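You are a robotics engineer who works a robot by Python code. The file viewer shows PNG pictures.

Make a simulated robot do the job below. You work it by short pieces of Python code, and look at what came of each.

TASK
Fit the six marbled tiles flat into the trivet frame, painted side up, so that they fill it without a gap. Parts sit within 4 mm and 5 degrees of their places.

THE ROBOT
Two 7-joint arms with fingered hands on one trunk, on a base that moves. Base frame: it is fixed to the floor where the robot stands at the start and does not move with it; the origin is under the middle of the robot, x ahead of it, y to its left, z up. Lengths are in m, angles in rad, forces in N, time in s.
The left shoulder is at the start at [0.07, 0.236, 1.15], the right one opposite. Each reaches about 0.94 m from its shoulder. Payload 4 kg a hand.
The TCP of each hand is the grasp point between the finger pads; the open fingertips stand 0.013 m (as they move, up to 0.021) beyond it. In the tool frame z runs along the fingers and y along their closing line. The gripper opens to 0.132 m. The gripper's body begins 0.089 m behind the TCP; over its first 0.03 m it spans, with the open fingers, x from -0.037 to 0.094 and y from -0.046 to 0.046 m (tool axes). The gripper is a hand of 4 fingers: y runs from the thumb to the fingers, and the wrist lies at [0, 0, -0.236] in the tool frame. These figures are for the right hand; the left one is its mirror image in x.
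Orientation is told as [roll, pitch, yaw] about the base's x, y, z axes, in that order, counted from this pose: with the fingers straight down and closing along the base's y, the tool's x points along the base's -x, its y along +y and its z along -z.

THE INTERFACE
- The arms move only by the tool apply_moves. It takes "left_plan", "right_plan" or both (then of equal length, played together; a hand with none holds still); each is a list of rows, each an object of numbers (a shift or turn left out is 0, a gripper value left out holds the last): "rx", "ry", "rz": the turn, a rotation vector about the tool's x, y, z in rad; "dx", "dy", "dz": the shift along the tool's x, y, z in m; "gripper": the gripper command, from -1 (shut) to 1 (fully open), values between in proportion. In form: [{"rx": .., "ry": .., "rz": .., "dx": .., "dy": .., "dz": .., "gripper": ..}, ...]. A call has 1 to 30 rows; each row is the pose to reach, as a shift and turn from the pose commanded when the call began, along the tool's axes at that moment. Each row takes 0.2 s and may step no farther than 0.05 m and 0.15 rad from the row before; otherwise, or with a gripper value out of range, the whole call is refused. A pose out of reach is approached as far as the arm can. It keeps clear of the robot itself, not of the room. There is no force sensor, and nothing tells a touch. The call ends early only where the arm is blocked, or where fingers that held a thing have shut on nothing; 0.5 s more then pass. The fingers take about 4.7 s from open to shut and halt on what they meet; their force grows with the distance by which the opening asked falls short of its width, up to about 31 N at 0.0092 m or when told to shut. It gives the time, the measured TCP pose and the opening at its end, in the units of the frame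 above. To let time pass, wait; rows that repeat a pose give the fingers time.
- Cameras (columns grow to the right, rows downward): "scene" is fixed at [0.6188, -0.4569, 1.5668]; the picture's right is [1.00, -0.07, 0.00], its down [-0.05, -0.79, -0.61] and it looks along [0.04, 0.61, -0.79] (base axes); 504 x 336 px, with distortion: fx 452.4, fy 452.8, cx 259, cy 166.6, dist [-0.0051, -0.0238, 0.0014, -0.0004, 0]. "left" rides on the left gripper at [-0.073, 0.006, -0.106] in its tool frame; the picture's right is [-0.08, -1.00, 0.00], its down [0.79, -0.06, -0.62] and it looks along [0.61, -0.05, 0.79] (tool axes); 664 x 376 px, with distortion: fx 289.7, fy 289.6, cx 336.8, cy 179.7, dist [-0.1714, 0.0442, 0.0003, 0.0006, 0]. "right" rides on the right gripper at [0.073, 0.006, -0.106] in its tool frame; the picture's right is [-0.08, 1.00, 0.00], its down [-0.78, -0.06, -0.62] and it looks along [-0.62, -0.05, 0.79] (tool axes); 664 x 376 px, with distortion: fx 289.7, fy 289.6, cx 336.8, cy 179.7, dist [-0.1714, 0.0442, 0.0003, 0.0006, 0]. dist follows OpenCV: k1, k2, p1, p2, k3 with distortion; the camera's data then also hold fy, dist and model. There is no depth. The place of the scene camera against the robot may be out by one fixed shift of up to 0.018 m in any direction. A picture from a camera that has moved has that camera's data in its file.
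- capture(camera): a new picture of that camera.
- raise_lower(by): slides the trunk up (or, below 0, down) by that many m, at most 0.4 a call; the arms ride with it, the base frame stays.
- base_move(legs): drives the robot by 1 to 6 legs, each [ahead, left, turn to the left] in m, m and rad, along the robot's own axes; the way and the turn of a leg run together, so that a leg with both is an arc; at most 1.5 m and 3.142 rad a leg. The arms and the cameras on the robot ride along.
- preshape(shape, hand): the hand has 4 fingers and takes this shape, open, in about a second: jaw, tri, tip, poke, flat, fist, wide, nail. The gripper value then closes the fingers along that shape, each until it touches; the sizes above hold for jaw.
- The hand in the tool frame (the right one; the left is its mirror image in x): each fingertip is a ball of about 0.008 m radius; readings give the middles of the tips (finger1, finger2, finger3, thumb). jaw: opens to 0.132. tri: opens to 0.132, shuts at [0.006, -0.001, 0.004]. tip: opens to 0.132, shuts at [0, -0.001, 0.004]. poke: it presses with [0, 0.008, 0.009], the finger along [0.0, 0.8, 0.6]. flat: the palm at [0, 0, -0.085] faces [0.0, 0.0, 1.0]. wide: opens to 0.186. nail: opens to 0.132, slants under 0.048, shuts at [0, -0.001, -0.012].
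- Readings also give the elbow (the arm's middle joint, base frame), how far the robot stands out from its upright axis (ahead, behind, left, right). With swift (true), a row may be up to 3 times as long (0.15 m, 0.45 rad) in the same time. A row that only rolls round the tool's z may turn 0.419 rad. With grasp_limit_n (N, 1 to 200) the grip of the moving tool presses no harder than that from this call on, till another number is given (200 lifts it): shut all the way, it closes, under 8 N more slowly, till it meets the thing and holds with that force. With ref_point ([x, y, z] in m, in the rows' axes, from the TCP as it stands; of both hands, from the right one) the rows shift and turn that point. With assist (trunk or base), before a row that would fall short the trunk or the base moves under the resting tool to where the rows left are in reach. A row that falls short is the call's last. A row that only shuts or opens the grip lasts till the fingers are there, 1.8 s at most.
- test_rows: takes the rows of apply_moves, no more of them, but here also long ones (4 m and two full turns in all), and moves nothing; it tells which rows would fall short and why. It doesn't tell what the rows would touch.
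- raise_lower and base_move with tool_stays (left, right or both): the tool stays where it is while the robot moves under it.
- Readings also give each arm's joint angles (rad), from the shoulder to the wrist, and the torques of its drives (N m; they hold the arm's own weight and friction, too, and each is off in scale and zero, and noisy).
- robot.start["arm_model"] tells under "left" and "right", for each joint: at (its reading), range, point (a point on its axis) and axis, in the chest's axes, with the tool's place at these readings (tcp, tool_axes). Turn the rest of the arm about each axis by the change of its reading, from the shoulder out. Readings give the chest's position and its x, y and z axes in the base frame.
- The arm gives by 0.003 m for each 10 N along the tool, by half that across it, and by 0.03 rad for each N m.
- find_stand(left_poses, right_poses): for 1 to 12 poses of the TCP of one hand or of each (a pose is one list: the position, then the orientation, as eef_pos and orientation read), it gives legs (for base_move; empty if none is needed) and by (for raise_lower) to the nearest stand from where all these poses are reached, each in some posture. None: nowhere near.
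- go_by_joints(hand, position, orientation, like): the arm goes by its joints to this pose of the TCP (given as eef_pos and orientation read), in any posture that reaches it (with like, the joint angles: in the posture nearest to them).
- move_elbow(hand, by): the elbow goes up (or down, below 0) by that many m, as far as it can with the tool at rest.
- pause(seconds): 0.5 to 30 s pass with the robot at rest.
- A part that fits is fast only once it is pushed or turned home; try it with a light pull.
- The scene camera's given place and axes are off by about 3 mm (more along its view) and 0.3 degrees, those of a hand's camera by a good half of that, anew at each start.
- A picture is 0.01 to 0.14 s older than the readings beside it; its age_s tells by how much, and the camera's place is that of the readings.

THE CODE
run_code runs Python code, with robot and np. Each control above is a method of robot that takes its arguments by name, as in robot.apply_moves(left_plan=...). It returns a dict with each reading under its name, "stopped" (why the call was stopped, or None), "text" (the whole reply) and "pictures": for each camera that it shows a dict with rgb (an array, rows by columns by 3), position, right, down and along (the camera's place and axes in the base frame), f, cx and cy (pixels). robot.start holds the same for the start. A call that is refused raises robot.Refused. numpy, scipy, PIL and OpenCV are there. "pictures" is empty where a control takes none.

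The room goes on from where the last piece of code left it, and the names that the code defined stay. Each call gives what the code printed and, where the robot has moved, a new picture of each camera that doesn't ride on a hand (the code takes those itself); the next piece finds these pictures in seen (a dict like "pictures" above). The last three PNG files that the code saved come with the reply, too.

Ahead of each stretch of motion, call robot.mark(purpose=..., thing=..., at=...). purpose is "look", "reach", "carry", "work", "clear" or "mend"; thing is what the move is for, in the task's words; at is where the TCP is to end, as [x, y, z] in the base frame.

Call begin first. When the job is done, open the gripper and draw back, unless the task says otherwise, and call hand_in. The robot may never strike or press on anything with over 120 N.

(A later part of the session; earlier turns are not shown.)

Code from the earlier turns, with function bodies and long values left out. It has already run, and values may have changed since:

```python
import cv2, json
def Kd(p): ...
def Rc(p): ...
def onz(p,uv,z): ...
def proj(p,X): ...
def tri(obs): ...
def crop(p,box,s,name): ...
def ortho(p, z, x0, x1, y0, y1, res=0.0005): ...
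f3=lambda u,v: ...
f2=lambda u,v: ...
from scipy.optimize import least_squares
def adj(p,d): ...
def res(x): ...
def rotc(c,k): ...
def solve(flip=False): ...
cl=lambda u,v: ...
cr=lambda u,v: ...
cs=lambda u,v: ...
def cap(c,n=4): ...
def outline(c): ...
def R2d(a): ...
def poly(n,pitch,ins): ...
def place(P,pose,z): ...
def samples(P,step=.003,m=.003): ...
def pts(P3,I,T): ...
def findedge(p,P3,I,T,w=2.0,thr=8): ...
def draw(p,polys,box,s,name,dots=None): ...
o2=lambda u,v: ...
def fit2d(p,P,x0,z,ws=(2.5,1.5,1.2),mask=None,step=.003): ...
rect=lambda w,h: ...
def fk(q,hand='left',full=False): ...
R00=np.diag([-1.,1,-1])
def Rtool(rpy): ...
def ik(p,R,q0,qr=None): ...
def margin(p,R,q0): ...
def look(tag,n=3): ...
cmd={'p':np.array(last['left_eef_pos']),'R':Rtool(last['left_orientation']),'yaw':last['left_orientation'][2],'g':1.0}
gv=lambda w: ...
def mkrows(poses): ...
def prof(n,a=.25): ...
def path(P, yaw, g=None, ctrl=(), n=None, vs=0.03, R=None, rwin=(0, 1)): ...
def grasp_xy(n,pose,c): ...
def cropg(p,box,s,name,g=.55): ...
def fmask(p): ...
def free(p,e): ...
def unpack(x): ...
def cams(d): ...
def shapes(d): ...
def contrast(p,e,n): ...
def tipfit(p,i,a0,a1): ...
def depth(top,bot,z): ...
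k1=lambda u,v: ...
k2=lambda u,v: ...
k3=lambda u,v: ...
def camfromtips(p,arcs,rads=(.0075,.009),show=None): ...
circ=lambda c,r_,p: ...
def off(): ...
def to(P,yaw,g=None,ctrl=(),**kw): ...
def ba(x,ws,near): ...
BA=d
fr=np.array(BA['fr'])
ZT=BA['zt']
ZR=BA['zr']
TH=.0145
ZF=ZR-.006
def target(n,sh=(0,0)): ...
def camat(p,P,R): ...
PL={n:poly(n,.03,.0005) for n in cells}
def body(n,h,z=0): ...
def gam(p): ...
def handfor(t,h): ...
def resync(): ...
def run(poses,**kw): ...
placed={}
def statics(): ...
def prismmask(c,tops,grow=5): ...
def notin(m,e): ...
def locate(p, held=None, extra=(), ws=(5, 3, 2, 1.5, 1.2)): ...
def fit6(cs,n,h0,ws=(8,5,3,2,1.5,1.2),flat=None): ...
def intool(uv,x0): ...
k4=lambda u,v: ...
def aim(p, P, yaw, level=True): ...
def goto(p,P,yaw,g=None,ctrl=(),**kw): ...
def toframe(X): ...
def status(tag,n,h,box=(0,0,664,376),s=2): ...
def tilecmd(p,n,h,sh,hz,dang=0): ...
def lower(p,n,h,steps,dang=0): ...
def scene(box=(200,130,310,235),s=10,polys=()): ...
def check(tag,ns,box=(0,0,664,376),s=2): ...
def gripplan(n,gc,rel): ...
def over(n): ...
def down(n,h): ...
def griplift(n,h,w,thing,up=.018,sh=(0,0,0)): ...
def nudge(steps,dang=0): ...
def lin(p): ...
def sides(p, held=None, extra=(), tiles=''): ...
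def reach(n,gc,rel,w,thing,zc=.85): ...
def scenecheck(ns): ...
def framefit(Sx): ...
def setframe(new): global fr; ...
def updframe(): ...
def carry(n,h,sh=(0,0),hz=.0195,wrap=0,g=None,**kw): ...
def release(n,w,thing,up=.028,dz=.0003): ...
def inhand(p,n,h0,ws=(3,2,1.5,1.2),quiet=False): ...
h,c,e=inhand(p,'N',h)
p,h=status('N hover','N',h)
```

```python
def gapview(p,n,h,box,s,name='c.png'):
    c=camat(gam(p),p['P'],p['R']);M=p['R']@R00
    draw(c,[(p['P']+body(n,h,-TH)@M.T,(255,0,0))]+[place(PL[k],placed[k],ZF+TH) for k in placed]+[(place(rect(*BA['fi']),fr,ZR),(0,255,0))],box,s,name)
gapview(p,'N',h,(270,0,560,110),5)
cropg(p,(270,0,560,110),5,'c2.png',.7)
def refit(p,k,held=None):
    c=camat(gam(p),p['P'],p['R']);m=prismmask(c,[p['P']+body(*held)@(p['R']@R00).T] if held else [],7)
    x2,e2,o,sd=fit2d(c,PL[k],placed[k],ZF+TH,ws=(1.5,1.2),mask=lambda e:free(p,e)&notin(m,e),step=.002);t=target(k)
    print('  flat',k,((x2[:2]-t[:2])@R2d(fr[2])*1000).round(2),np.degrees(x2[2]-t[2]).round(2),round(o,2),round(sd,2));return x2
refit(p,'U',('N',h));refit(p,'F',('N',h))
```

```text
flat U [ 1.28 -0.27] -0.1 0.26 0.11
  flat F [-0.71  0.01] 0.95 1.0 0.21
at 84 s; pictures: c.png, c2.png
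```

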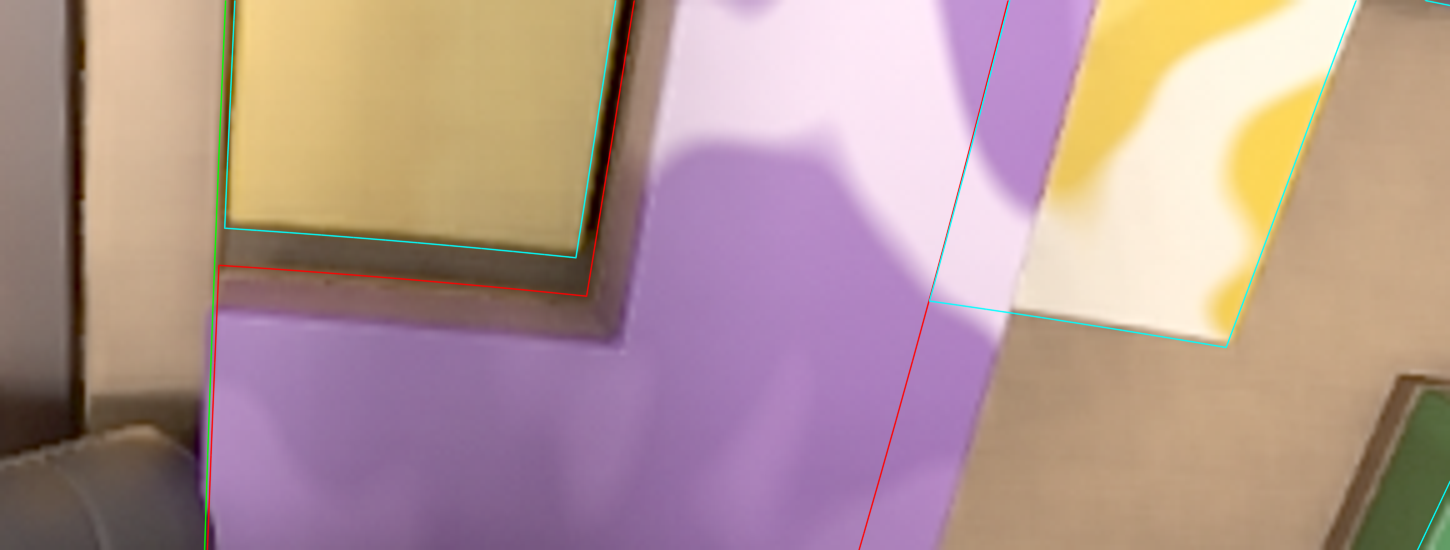

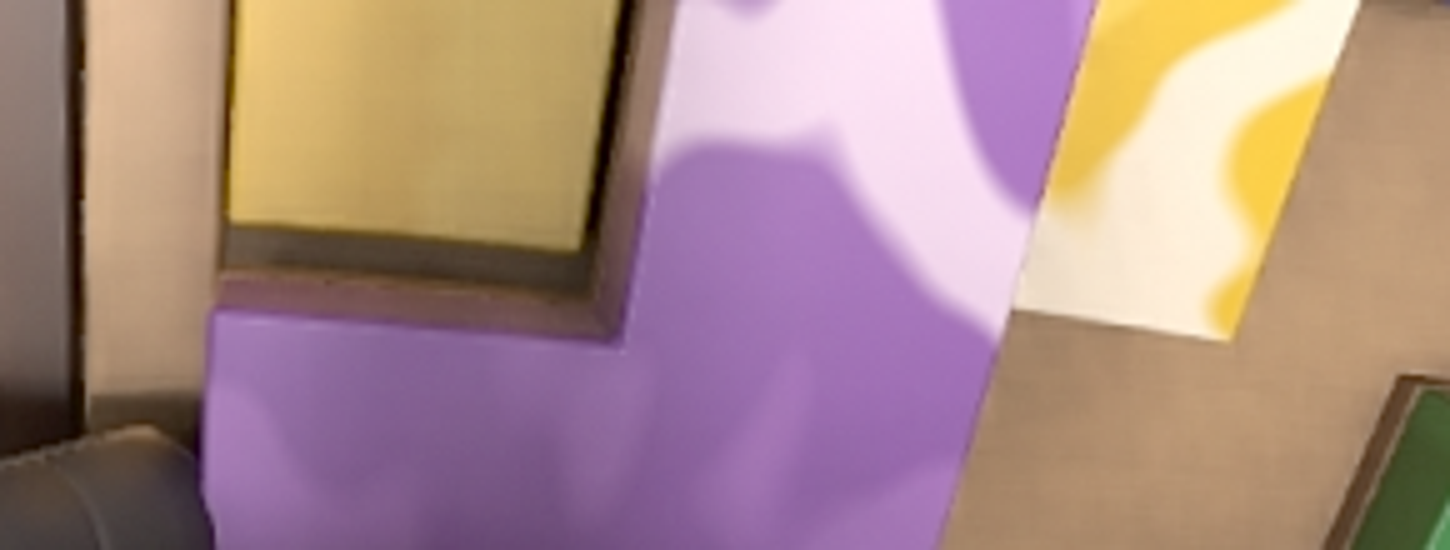

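```python
h[5]*=.4
r=run(lower(p,'N',h,[(.1,-.2,16.8),(.3,-.25,14.5),(.3,-.25,11.5)]));p,h=status('N mid','N',h);refit(p,'U',('N',h));gapview(p,'N',h,(270,0,560,110),5)
```

```text
stopped None t 84.7 pos [0.6138, 0.2028, 0.8009] err mm [ 0.7  0.1 -0.4] rpy [-0.001, -0.012, 0.141] yaw cmd 0.14 w 0.0262
   q [1.688, 1.428, -2.173, 2.276, -1.175, -0.307, -1.728] tips [-0.0001, 0.0215, 0.0052] [0.0007, -0.0215, 0.0032] chest [0.1594, 0.0186, 1.2343] tq [8.42, -0.91, 7.57, 0.97, -0.12, -0.08, 0.05]
   idle [-0.0229, 0.0204, 0.0059] [0.0236, 0.0209, 0.005]
in hand N [16.17, -11.16, 0.76] [-0.42, 0.94, 0.71] ok 0.7 med 0.21
locate [ 0.2 -0.1  0.2 -0.9 -0.1  1.3] 70 0.11
true-cmd [ 1.  -0.  -0.2] [0.2  0.27 0.13]
tile off its place (frame axes) mm [ 0.13 -0.44] deg 0.24 underside over floor [10.5 10.2  9.9  9.7 10.  10.1 10.4 10.8]
  flat U [ 1.38 -0.35] -0.29 0.19 0.14
at 85 s; pictures: scene, l.png, c.png
```

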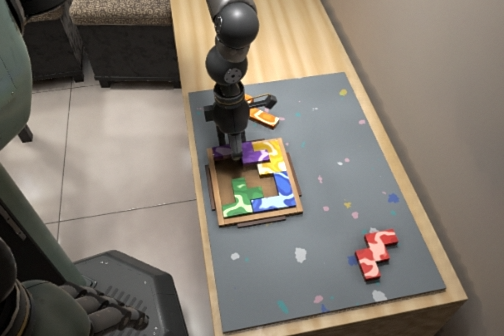

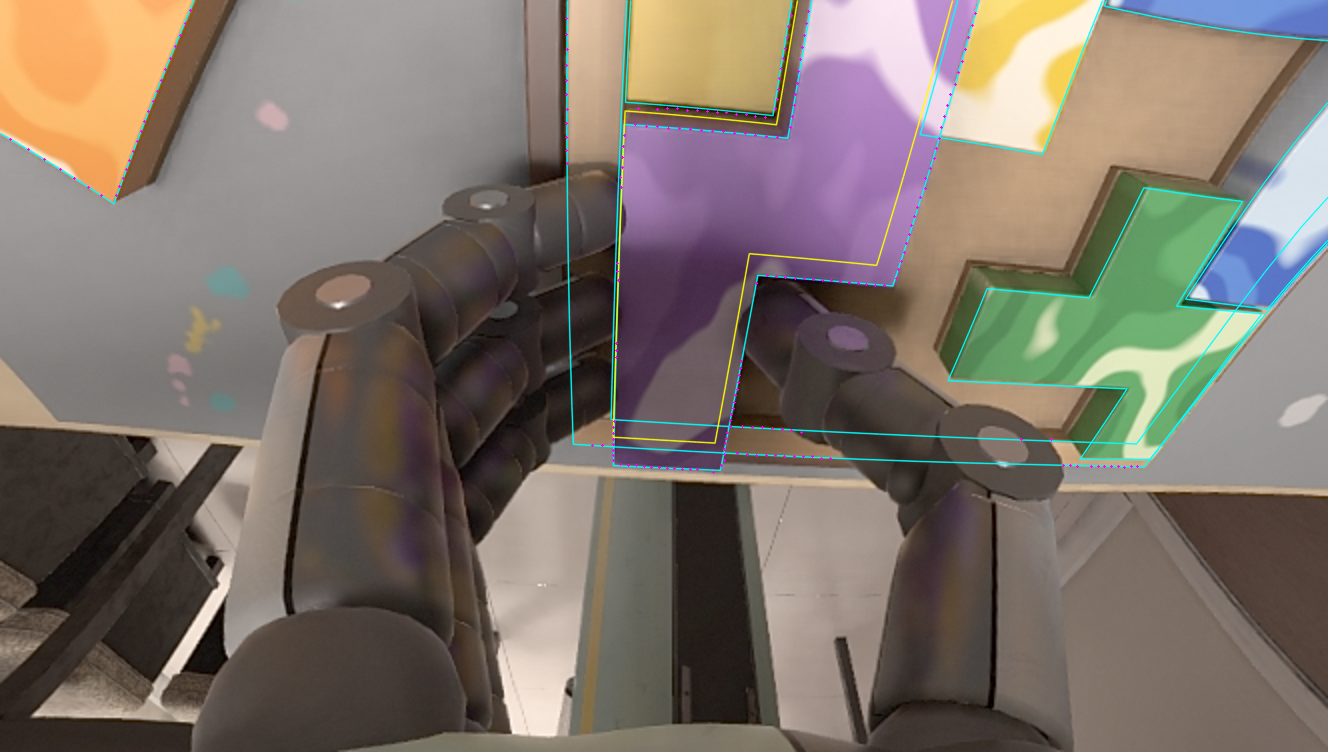

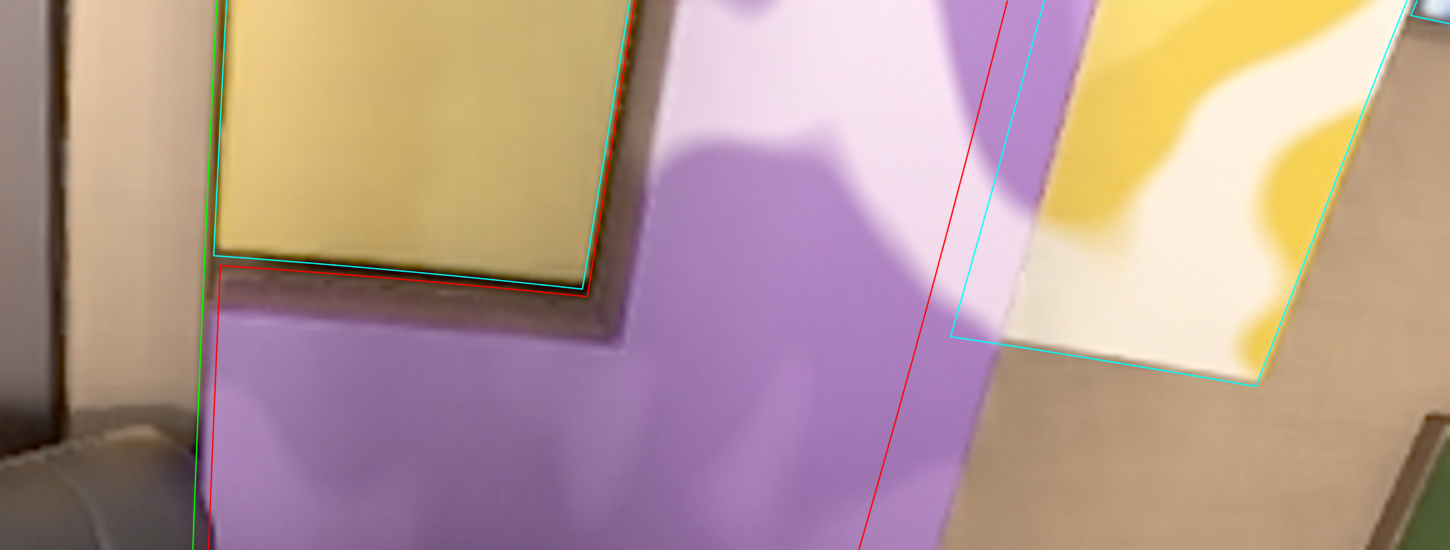

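```python
r=run(nudge([(.2,.1,-2.5),(.3,.2,-4.8),(.3,1.1,-5.2)],dang=-.2));p,h=status('N down','N',h);refit(p,'U',('N',h));gapview(p,'N',h,(270,0,560,110),5)
```

```text
stopped None t 85.6 pos [0.6141, 0.2046, 0.7983] err mm [0.9 0.8 2.2] rpy [-0.002, -0.019, 0.133] yaw cmd 0.137 w 0.0263
   q [1.677, 1.429, -2.176, 2.271, -1.157, -0.323, -1.749] tips [-0.0001, 0.0205, 0.0049] [0.0007, -0.0215, 0.0032] chest [0.1593, 0.0187, 1.2343] tq [8.17, -1.23, 6.95, 0.33, 0.02, -0.11, 0.04]
   idle [-0.0229, 0.0204, 0.0059] [0.0236, 0.0209, 0.005]
in hand N [16.05, -11.2, 0.72] [-0.65, 0.75, 0.59] ok 0.71 med 0.24
locate [ 0.6 -0.6 -1.3 -1.6  0.1  0.6] 73 0.11
true-cmd [1.5 0.2 1. ] [ 0.16 -0.12 -0.17]
tile off its place (frame axes) mm [0.88 0.57] deg -0.49 underside over floor [6.  6.3 6.1 6.4 6.6 6.4 6.6 6.2]
  flat U [ 1.37 -0.24] -0.17 0.21 0.16
at 86 s; pictures: scene, l.png, c.png
```

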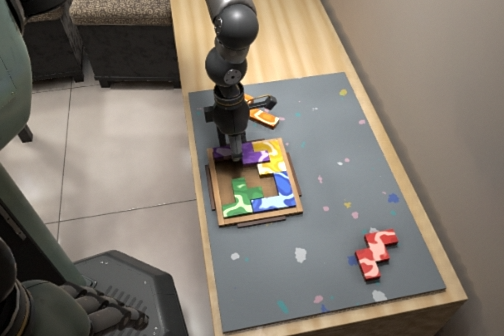

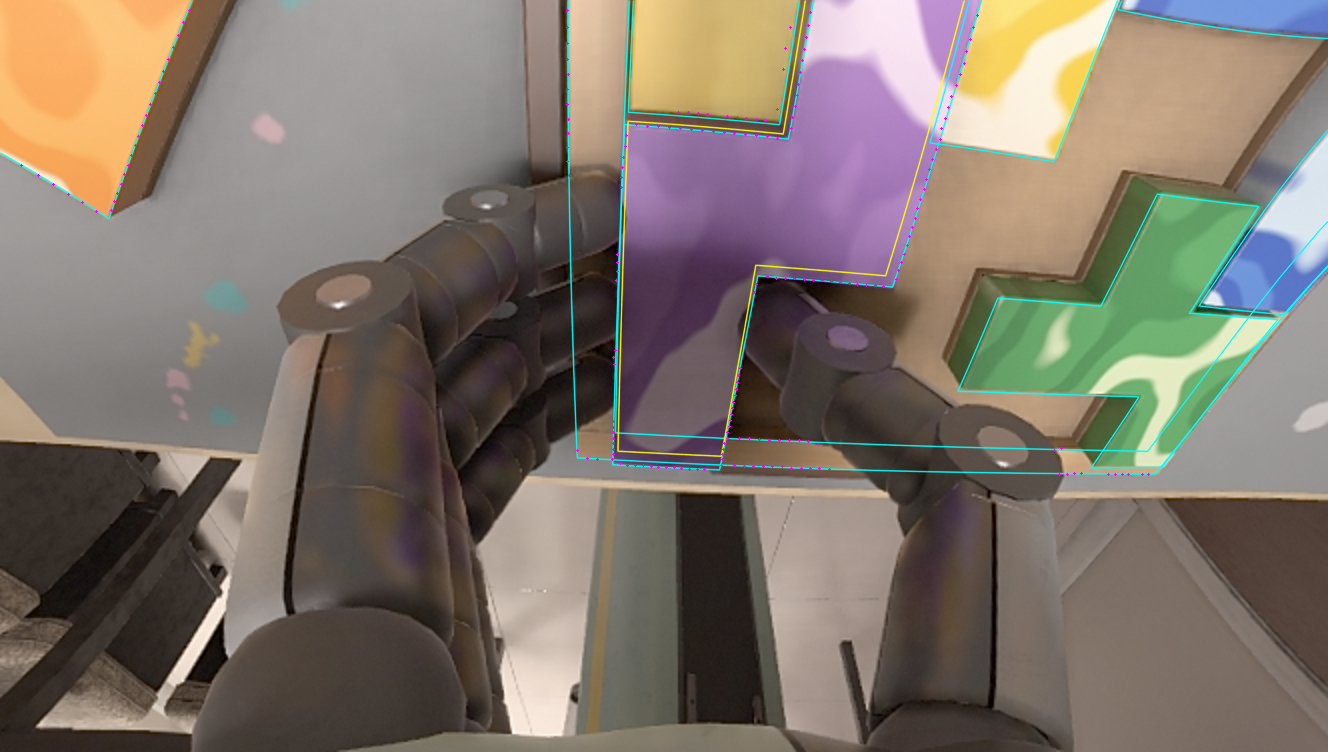

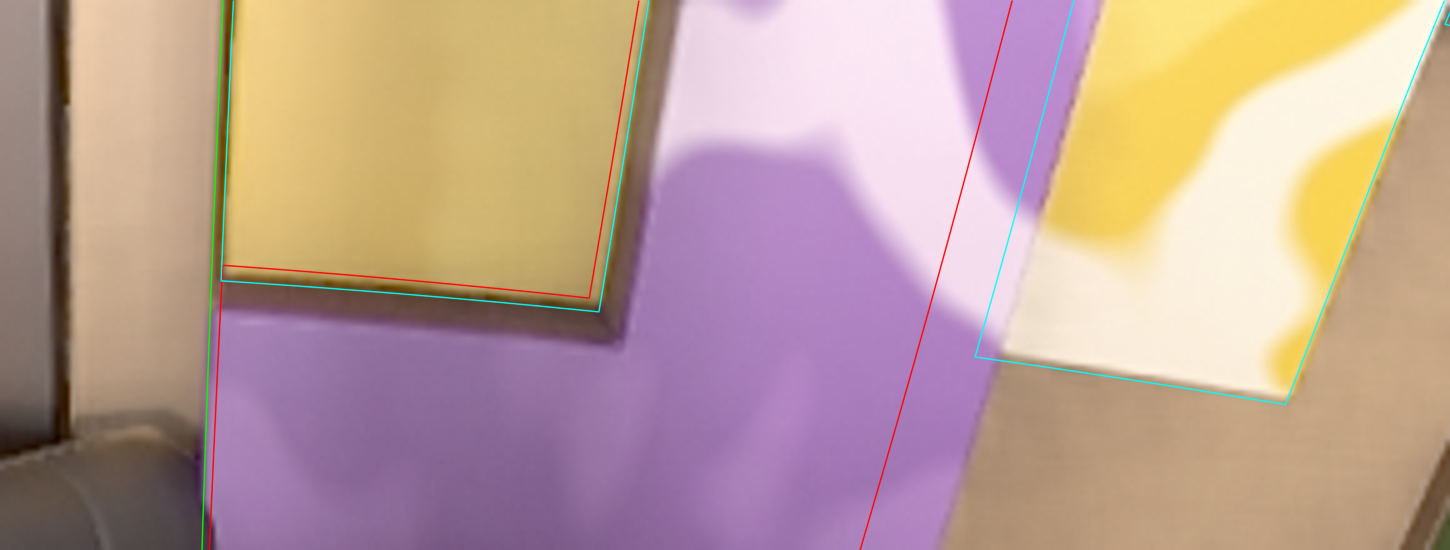

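```python
r=run(nudge([(-.3,-.3,-.3),(-.3,-.3,-2)],dang=.35));p,h=status('N down2','N',h);refit(p,'U',('N',h))
```

```text
stopped None t 86.4 pos [0.6145, 0.2037, 0.7955] err mm [1.5 0.2 1.4] rpy [-0.002, -0.016, 0.138] yaw cmd 0.143 w 0.0263
   q [1.672, 1.428, -2.176, 2.267, -1.154, -0.321, -1.744] tips [-0.0001, 0.0205, 0.0049] [0.0007, -0.0215, 0.0032] chest [0.159, 0.0185, 1.2344] tq [7.19, -1.57, 6.34, -0.28, -0.1, -0.19, 0.12]
   idle [-0.0229, 0.0204, 0.0059] [0.0236, 0.0209, 0.005]
in hand N [16.18, -11.24, 1.03] [-0.7, 0.54, 0.65] ok 0.71 med 0.19
locate [-0.2  0.5  0.3 -0.7 -0.3  3. ] 72 0.11
true-cmd [1.3 0.7 1.7] [ 0.18  0.03 -0.1 ]
tile off its place (frame axes) mm [0.75 0.96] deg -0.12 underside over floor [4.9 5.3 5.  5.4 5.7 5.5 5.7 5.1]
  flat U [ 1.13 -0.07] -0.21 0.21 0.15
at 86 s; pictures: scene, l.png
```

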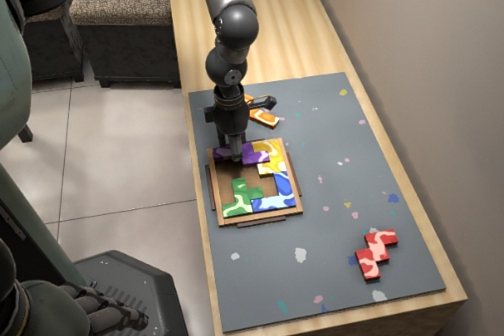

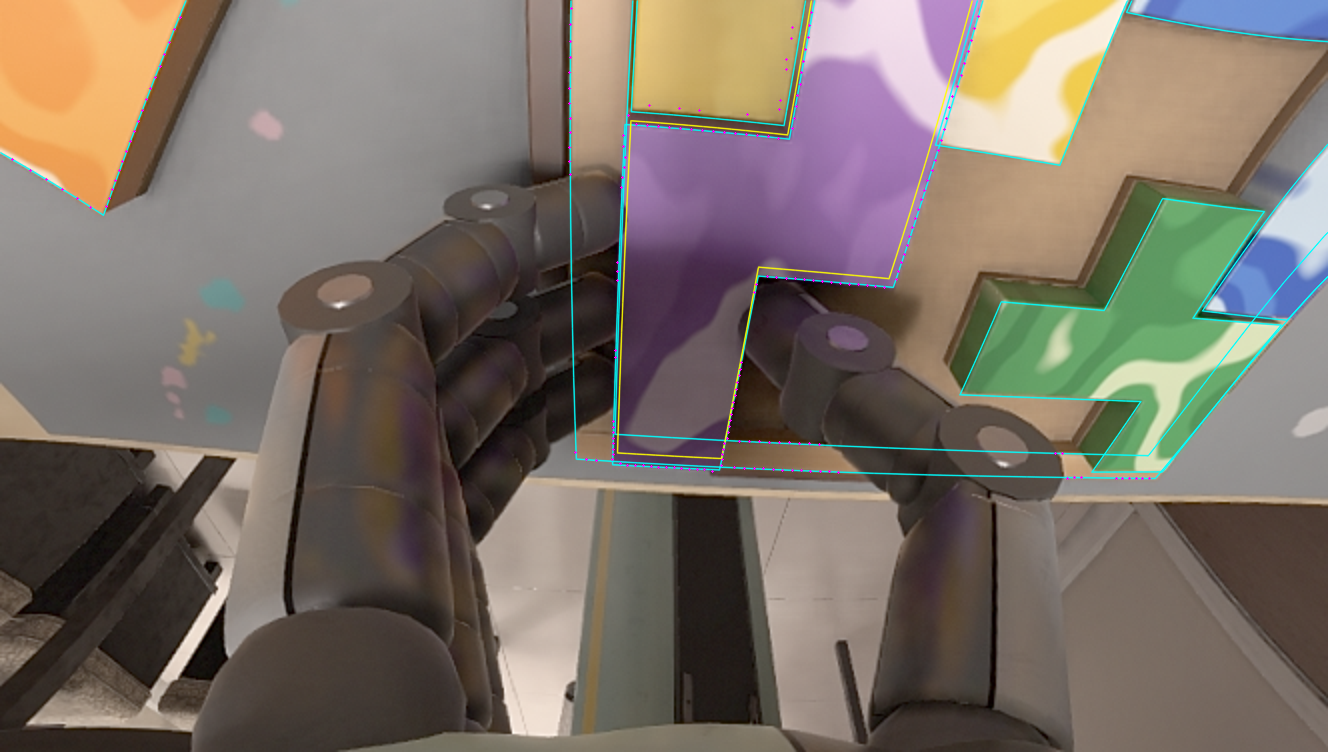

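```python
robot.mark(purpose='clear',thing='purple marbled tile',at=[*map(float,cmd['p']+[0,0,.03])])
a,b=nudge([(0,-.4,.3),(0,-.4,1)])
r=run([(a[0],a[1],gv(.030)),(b[0],b[1],gv(.036))])
placed['N']=target('N',(.0005,0));p=check('N free','NF',(240,0,664,260),3)
```

```text
stopped None t 87.7 pos [0.6128, 0.2036, 0.7955] err mm [-0.2  0.5  0.4] rpy [-0.002, -0.016, 0.139] yaw cmd 0.143 w 0.0346
   q [1.672, 1.424, -2.175, 2.269, -1.154, -0.321, -1.737] tips [-0.0002, 0.0262, 0.0054] [-0.0001, -0.0263, 0.0027] chest [0.1591, 0.0185, 1.2343] tq [8.44, -2.06, 6.44, 0.22, -0.33, -0.04, 0.05]
   idle [-0.0235, 0.0251, 0.0052] [0.023, 0.0261, 0.005]
locate [ 1.5 -0.7  0.4 -0.7 -0.6  2.3] 82 0.12
true-cmd [ 1.3 -0.2  0.9] [ 0.18  0.01 -0.08]
fit6 N [0.6316 0.1941 0.792 ] [ 7.9  -0.27  1.14] [np.float64(0.89)] 0.16
  6dof N [ 0.22 -0.42] 0.4 top over floor 14.7
  flat N [ 0.16 -0.41] 0.4 0.89 0.34
fit6 F [0.6275 0.0789 0.7915] [ 1.8854e+02 -2.2000e-01 -1.7000e-01] [np.float64(1.0)] 0.08
  6dof F [-0.91 -0.06] 1.03 top over floor 14.2
  flat F [-0.74  0.28] 0.88 0.99 0.3
at 88 s; pictures: scene, l.png
```

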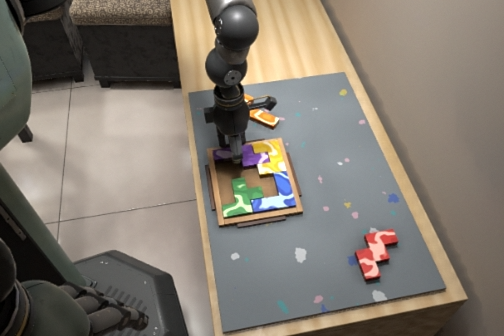

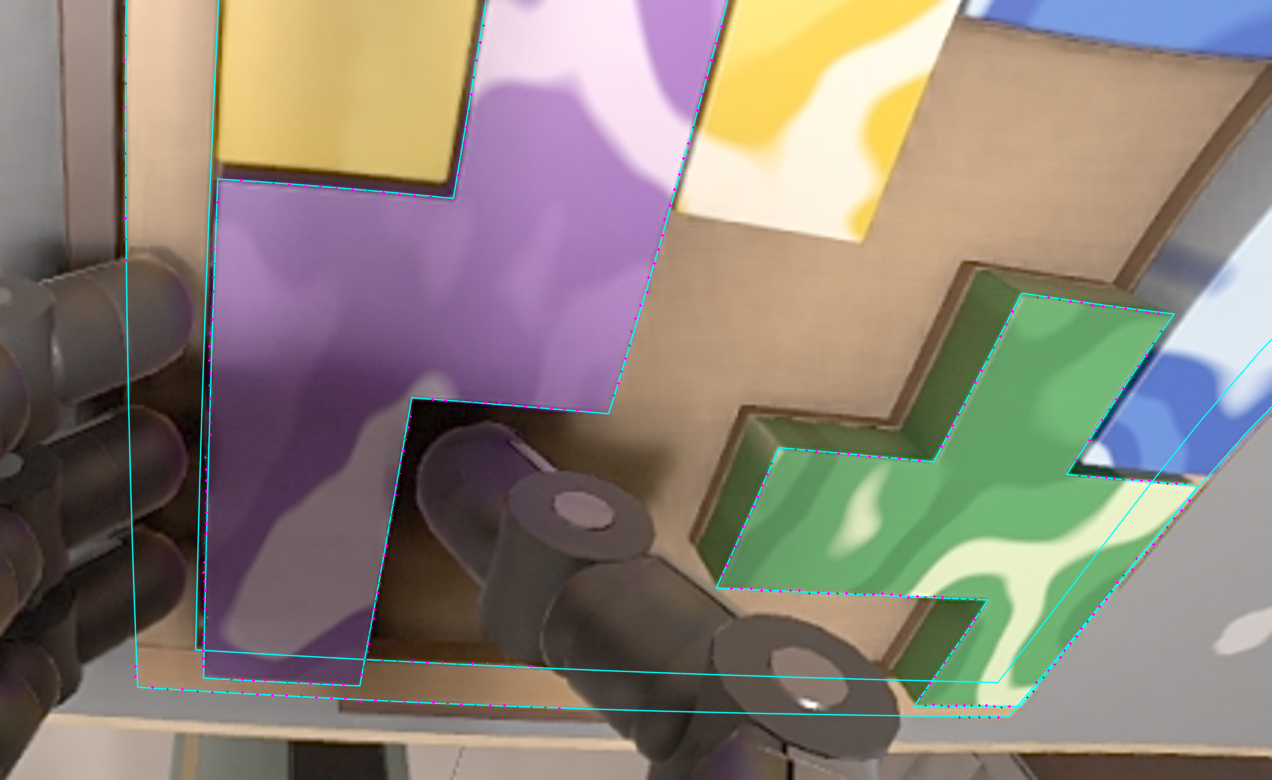

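```python
ps=nudge([(0,2,.4),(0,4.5,.4),(0,6.2,.4),(0,6.4,.4),(0,3,1.5),(0,2,8),(0,2,19),(0,2,28)])
robot.mark(purpose='work',thing='purple marbled tile',at=[*map(float,ps[3][0])])
r=run(ps);placed['N']=target('N',(.0003,.001));p=check('N left','NF',(240,0,664,260),3)
```

```text
stopped None t 89.7 pos [0.6137, 0.2058, 0.8247] err mm [0.9 0.7 1.6] rpy [-0.003, -0.018, 0.138] yaw cmd 0.143 w 0.0368
   q [1.721, 1.471, -2.117, 2.323, -1.257, -0.276, -1.707] tips [-0.0002, 0.0262, 0.0054] [0.0003, -0.0279, 0.0028] chest [0.1591, 0.0187, 1.2343] tq [8.36, -2.57, 7.08, -0.21, -0.2, 0.06, 0.15]
   idle [-0.023, 0.0256, 0.0062] [0.023, 0.0261, 0.005]
locate [-0.6 -0.3 -1.2 -0.5 -0.5  2.2] 104 0.08
true-cmd [0.3 0.5 0.5] [ 0.15 -0.11 -0.14]
fit6 N [0.6308 0.195  0.7914] [ 7.31 -0.08  1.72] [np.float64(0.89)] 0.17
  6dof N [-0.48  0.6 ] -0.2 top over floor 14.1
  flat N [-0.3   0.76] 0.06 0.89 0.4
fit6 F [0.6272 0.0789 0.7912] [ 1.8855e+02 -2.7000e-01 -1.8000e-01] [np.float64(1.0)] 0.08
  6dof F [-1.17 -0.03] 1.04 top over floor 13.9
  flat F [-0.88  0.53] 0.85 1.0 0.24
at 90 s; pictures: scene, l.png
```

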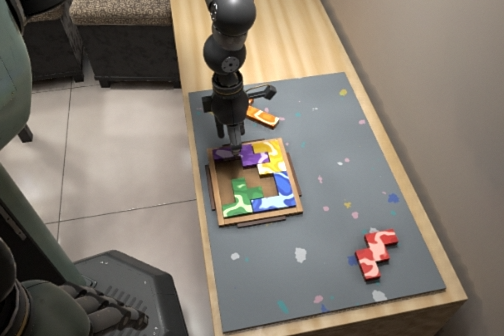

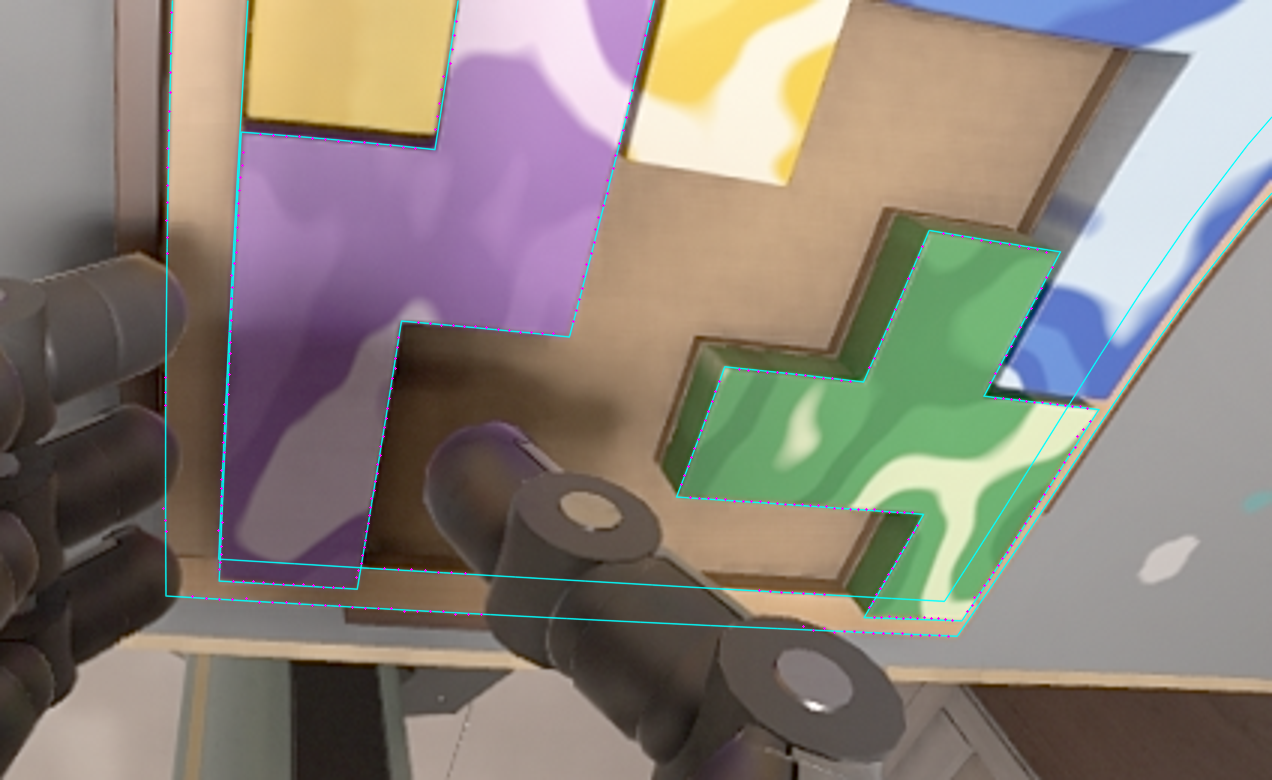

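```python
OFF=np.array([.002,.001,.0008])
p,g,yaw,h=reach('L',(1.02,0),np.pi,.043,'orange marbled tile',zc=.835)
updframe();Sx=scene()
```

```text
24 145.6 every row is in reach
left fingertips at the last pose, as now bent (base frame): [[0.622, 0.325, 0.
stopped None t 94.6 pos [0.6565, 0.3336, 0.813] err mm [ 1.5 -0.1  0.8] rpy [-0.001, 0.001, 2.54] yaw cmd 2.542 w 0.0428
   q [1.667, 1.759, -2.016, 2.056, -1.265, -0.18, 0.162] tips [0.0003, 0.0291, 0.0054] [0.0, -0.0315, 0.0032] chest [0.1588, 0.0184, 1.2334] tq [4.24, -0.96, 8.09, 0.1, -0.05, -0.02, 0.07]
   idle [-0.0231, 0.0288, 0.0061] [0.0231, 0.0293, 0.0046]
locate [ 2.4  1.7 -0.4 -0.5  2.9 -0.6] 216 0.14
true-cmd [3.9 1.7 0.4] [-0.02  0.09 -0.15]
fit6 L [0.6638 0.3372 0.7867] [-34.55   0.42  -0.52] [np.float64(0.99)] 0.22
tile moved [-0.2  0.   0.5] -0.2
frame moved [ 0.96 -0.49] -0.16
at 95 s; pictures: scene, l.png, s.png
```

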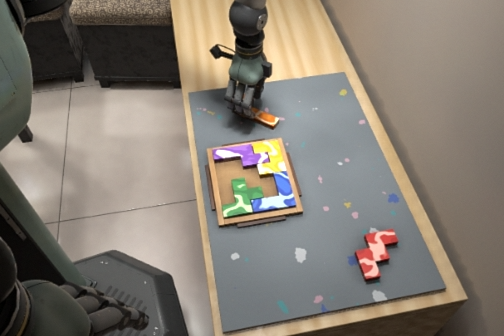

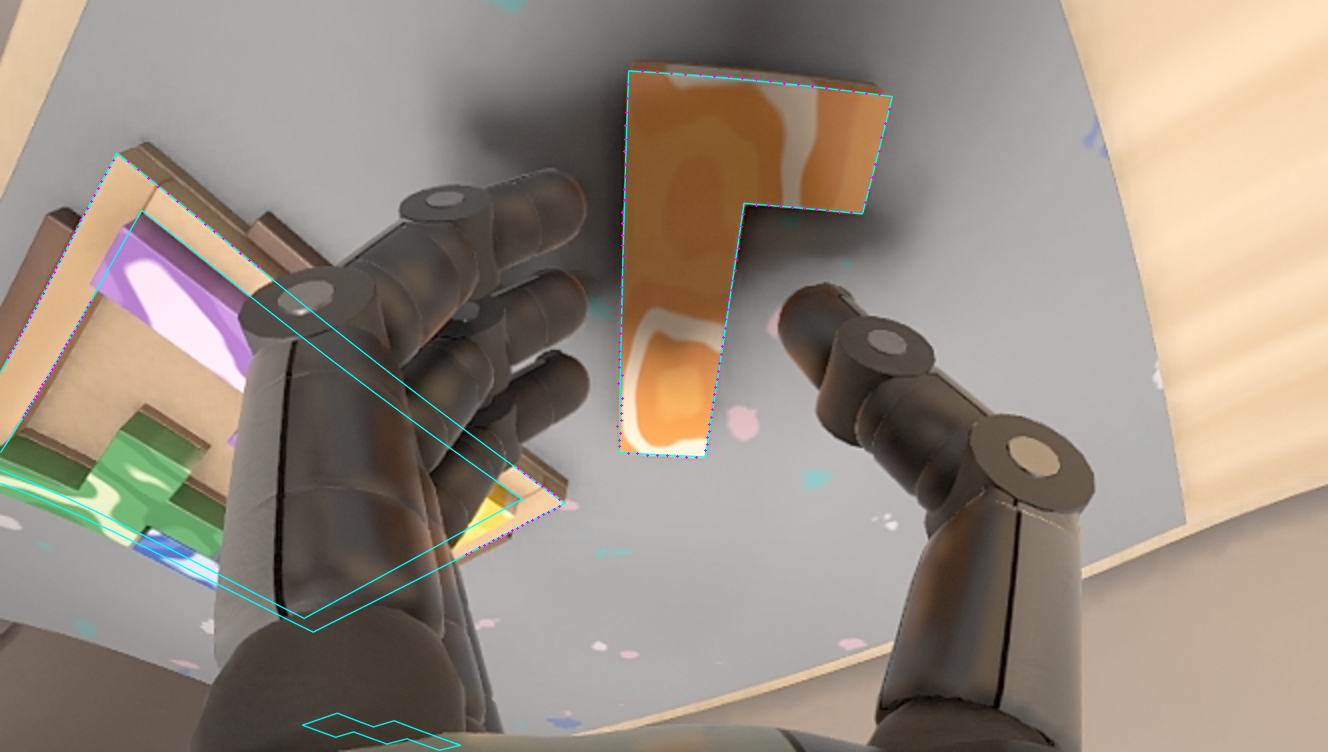

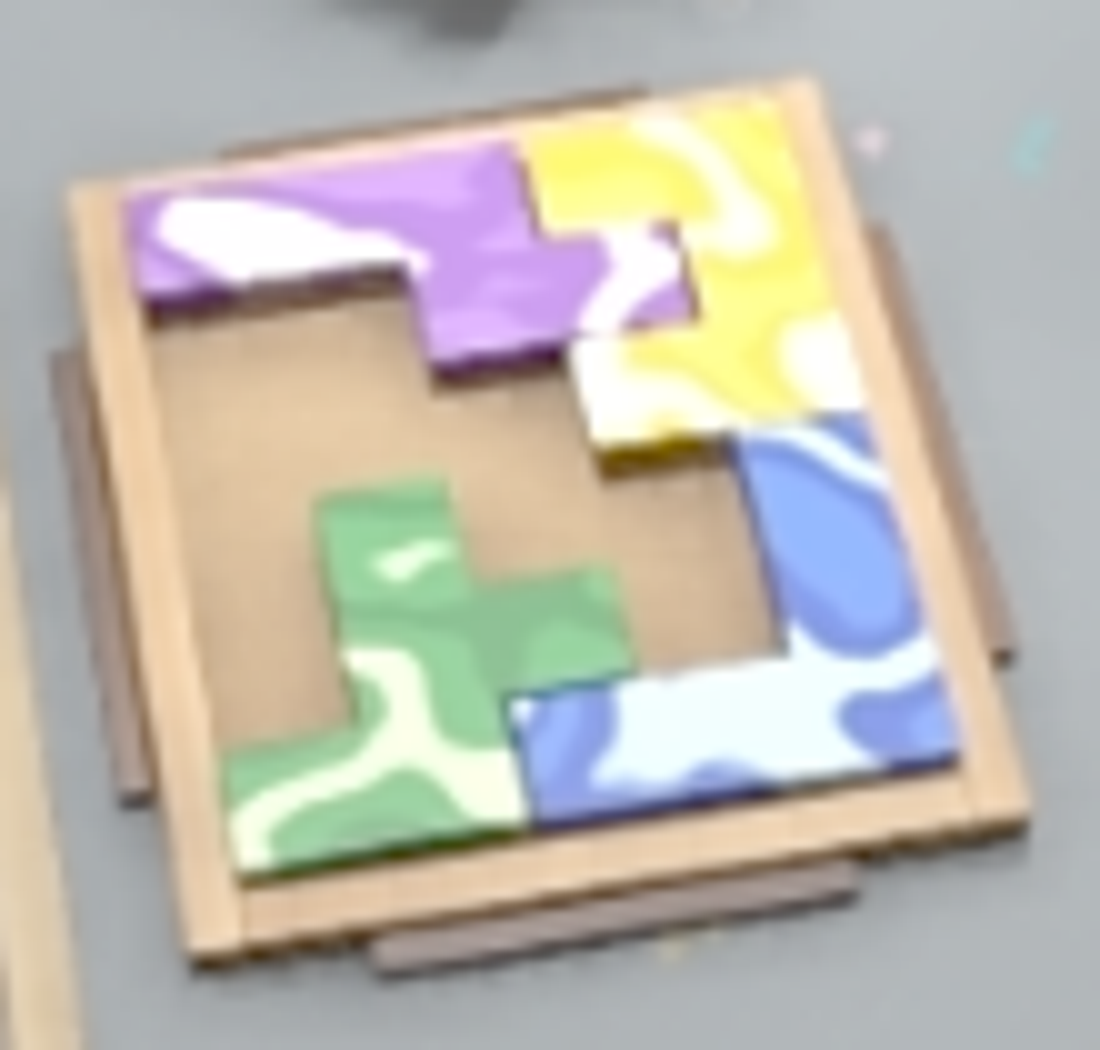

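```python
r=run(goto(p,np.r_[g,ZT-.001],yaw-.003,n=4));p,h=down('L',h)
print(h)
if -.001<h[2]<.0022:
    p,h=griplift('L',h,.0225,'orange marbled tile',sh=(0,0,min(0,h[2]-.0004)))
```

```text
stopped None t 95.8 pos [0.6552, 0.3326, 0.7849] err mm [ 2.1 -0.4  0.1] rpy [-0.001, 0.001, 2.539] yaw cmd 2.542 w 0.0428
   q [1.616, 1.723, -2.075, 2.021, -1.154, -0.204, 0.145] tips [0.0003, 0.0291, 0.0054] [0.0, -0.0315, 0.0032] chest [0.1588, 0.0184, 1.2334] tq [4.81, -1.26, 7.72, -0.33, 0.05, -0.1, -0.02]
   idle [-0.0231, 0.0288, 0.0061] [0.0231, 0.0293, 0.0046]
locate [ 1.5  1.6 -0.1 -2.   2.7 -0.4] 148 0.19
true-cmd [ 3.5  1.2 -0.1] tile top over TCP 1.5 wanted [-4.4 -6.   1. ]
in hand L [-4.35, -6.56, 1.55] [-179.99, 0.17, -0.04] ok 0.99 med 0.14
[-4.35222663e-03 -6.55805879e-03  1.55353095e-03 -3.14133606e+00
  3.03547142e-03 -7.57508483e-04]
stopped None t 97.1 pos [0.655, 0.3327, 0.7849] err mm [ 1.9 -0.3  0.1] rpy [-0.001, 0.0, 2.54] yaw cmd 2.542 w 0.0277
   q [1.616, 1.723, -2.075, 2.023, -1.154, -0.204, 0.145] tips [0.0005, 0.0198, 0.0035] [0.0001, -0.0209, 0.0018] chest [0.1587, 0.0184, 1.2334] tq [4.25, -0.62, 8.14, -0.13, -0.1, 0.08, 0.07]
   idle [-0.0238, 0.0197, 0.0053] [0.0234, 0.0204, 0.0053]
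in hand L [-4.52, -4.67, 3.14] [-180.49, -0.35, -1.44] ok 0.82 med 0.14
stopped None t 98.4 pos [0.6537, 0.3346, 0.8041] err mm [0.6 1.6 1.3] rpy [-0.001, 0.0, 2.542] yaw cmd 2.542 w 0.0268
   q [1.717, 1.759, -2.091, 2.049, -1.244, -0.197, 0.15] tips [-0.0009, 0.0189, 0.0053] [-0.0001, -0.0221, 0.0027] chest [0.1587, 0.0185, 1.2339] tq [4.26, -2.7, 7.85, -0.17, -0.03, -0.04, 0.09]
   idle [-0.0238, 0.0197, 0.0053] [0.0225, 0.0199, 0.0049]
in hand L [-4.58, -5.14, 2.87] [-180.55, -0.86, -0.49] ok 0.82 med 0.14
at 98 s; pictures: scene, l.png
```

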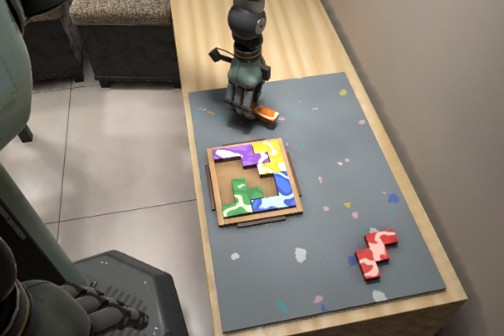

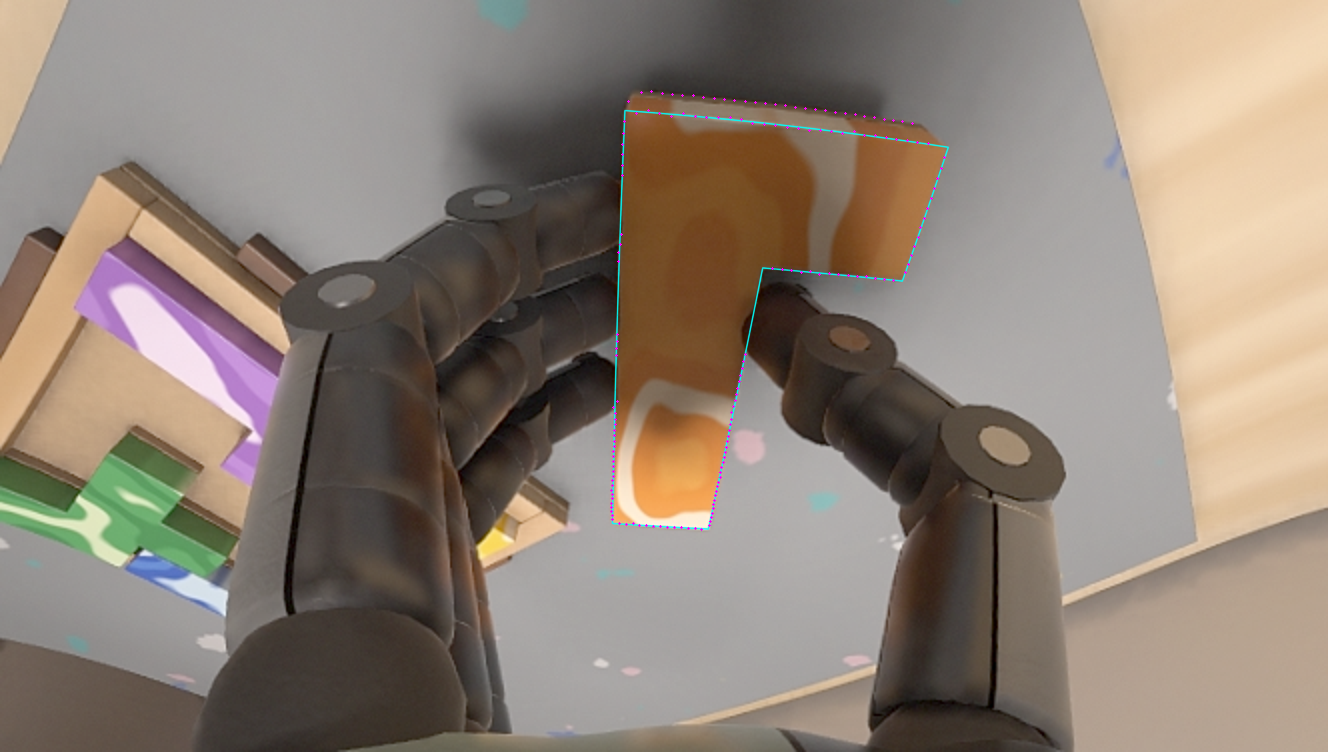

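```python
OFF=np.array([.0025,.0005,.0006])
r=carry('L',h,(-.0022,.0003),hz=.0185,wrap=-2*np.pi);p,h=status('L hover','L',h)
for k in 'NFUV': refit(p,k,('L',h))
```

```text
10 98.0 every row is in reach
left fin
stopped None t 100.7 pos [0.5878, 0.1391, 0.8075] err mm [1.5 0.2 0.7] rpy [0.003, 0.001, 1.707] yaw cmd 1.71 w 0.0268
   q [1.616, 1.206, -2.091, 2.339, -1.199, -0.314, 0.122] tips [-0.0009, 0.0189, 0.0053] [-0.0001, -0.0221, 0.0027] chest [0.1587, 0.0182, 1.2328] tq [10.49, 0.46, 6.87, 0.2, -0.05, 0.11, 0.05]
   idle [-0.0238, 0.0197, 0.0053] [0.0225, 0.0199, 0.0049]
in hand L [-4.65, -5.33, 2.32] [-180.48, -0.24, -1.02] ok 0.82 med 0.15
locate [ 2.1  0.2 -0.5 -0.4  1.1 -0.3] 73 0.17
true-cmd [3.6 0.4 0.2] [-0.1   0.22 -0.2 ]
tile off its place (frame axes) mm [-0.78  0.04] deg -0.13 underside over floor [17.4 17.  17.4 17.7 18.1 18.2]
  flat N [-0.26  1.23] 0.37 0.43 0.41
  flat F [-0.9   1.35] 0.93 0.29 0.32
  flat U [0.96 0.75] -0.18 0.82 0.39
  flat V [0.63 0.73] -0.28 0.47 0.2
at 101 s; pictures: scene, l.png
```

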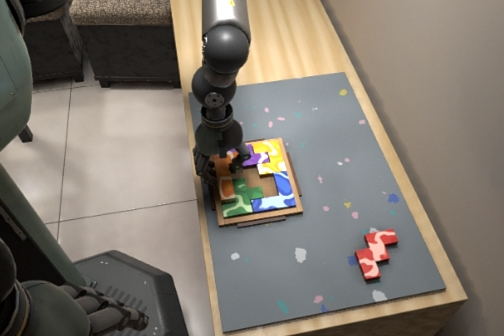

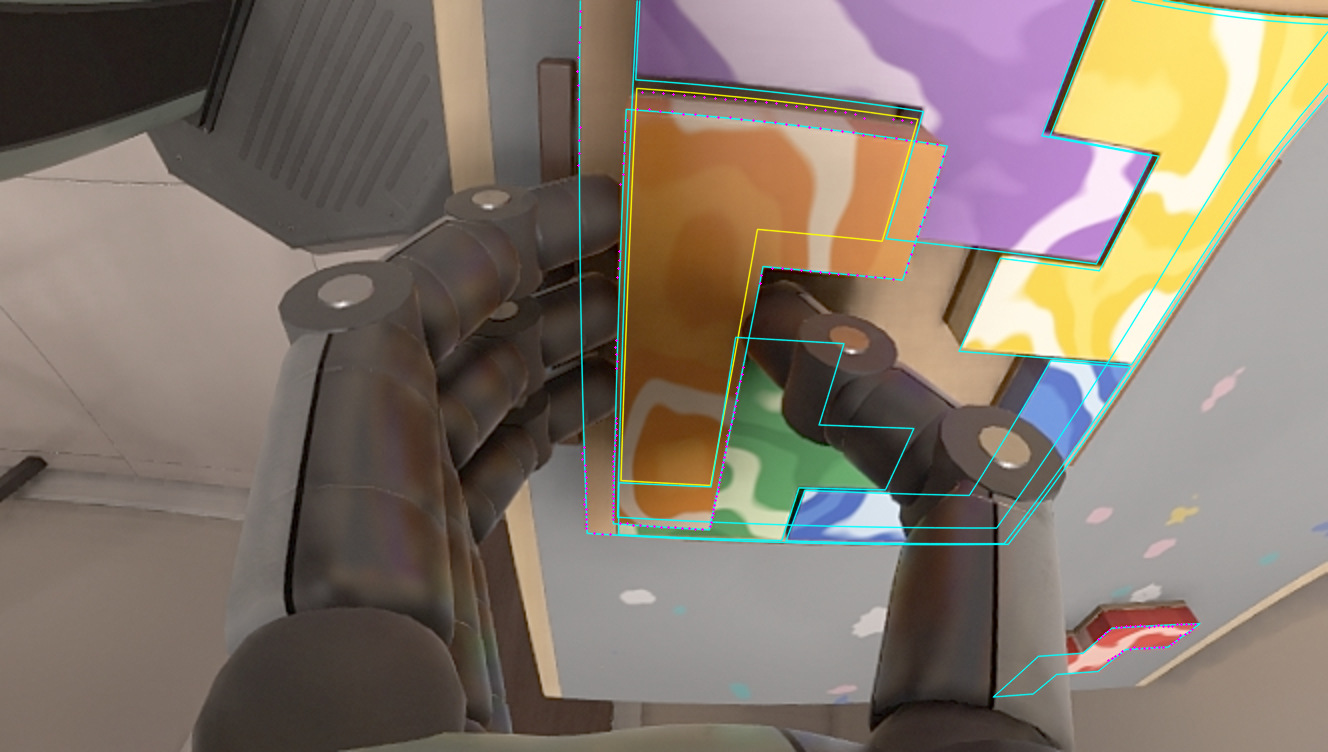

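```python
h[4:]*=.7
r=run(lower(p,'L',h,[(-2,.8,17),(-2.5,1,15.5),(-2.5,1,12.5),(-2.3,.9,9.5)]));p,h=status('L mid','L',h)
for k in 'NFUV': refit(p,k,('L',h))
```

```text
stopped None t 102.0 pos [0.5868, 0.1383, 0.7991] err mm [ 1.9 -1.3  0.3] rpy [0.003, 0.003, 1.709] yaw cmd 1.713 w 0.0268
   q [1.595, 1.206, -2.098, 2.328, -1.178, -0.33, 0.108] tips [-0.0009, 0.0189, 0.0053] [-0.0001, -0.0221, 0.0027] chest [0.1588, 0.018, 1.2327] tq [10.93, -0.17, 6.71, 0.55, -0.19, -0.06, 0.07]
   idle [-0.0238, 0.0197, 0.0053] [0.0225, 0.0199, 0.0049]
in hand L [-4.63, -5.34, 2.45] [-180.49, -0.22, -0.78] ok 0.81 med 0.14
locate [ 2.2 -0.3 -1.   0.8  0.4  3.1] 81 0.2
true-cmd [ 4.1 -1.6 -0.7] [ 0.02 -0.29 -0.03]
tile off its place (frame axes) mm [-1.82 -1.06] deg 0.17 underside over floor [8.6 8.4 8.7 8.9 9.2 9.2]
  flat N [-0.99  0.49] 0.02 0.44 0.37
  flat F [-0.8   0.92] 1.03 0.32 0.37
  flat U [ 0.18 -0.2 ] -0.01 0.84 0.33
  flat V [0.33 0.77] 0.3 0.51 0.32
at 102 s; pictures: scene, l.png
```

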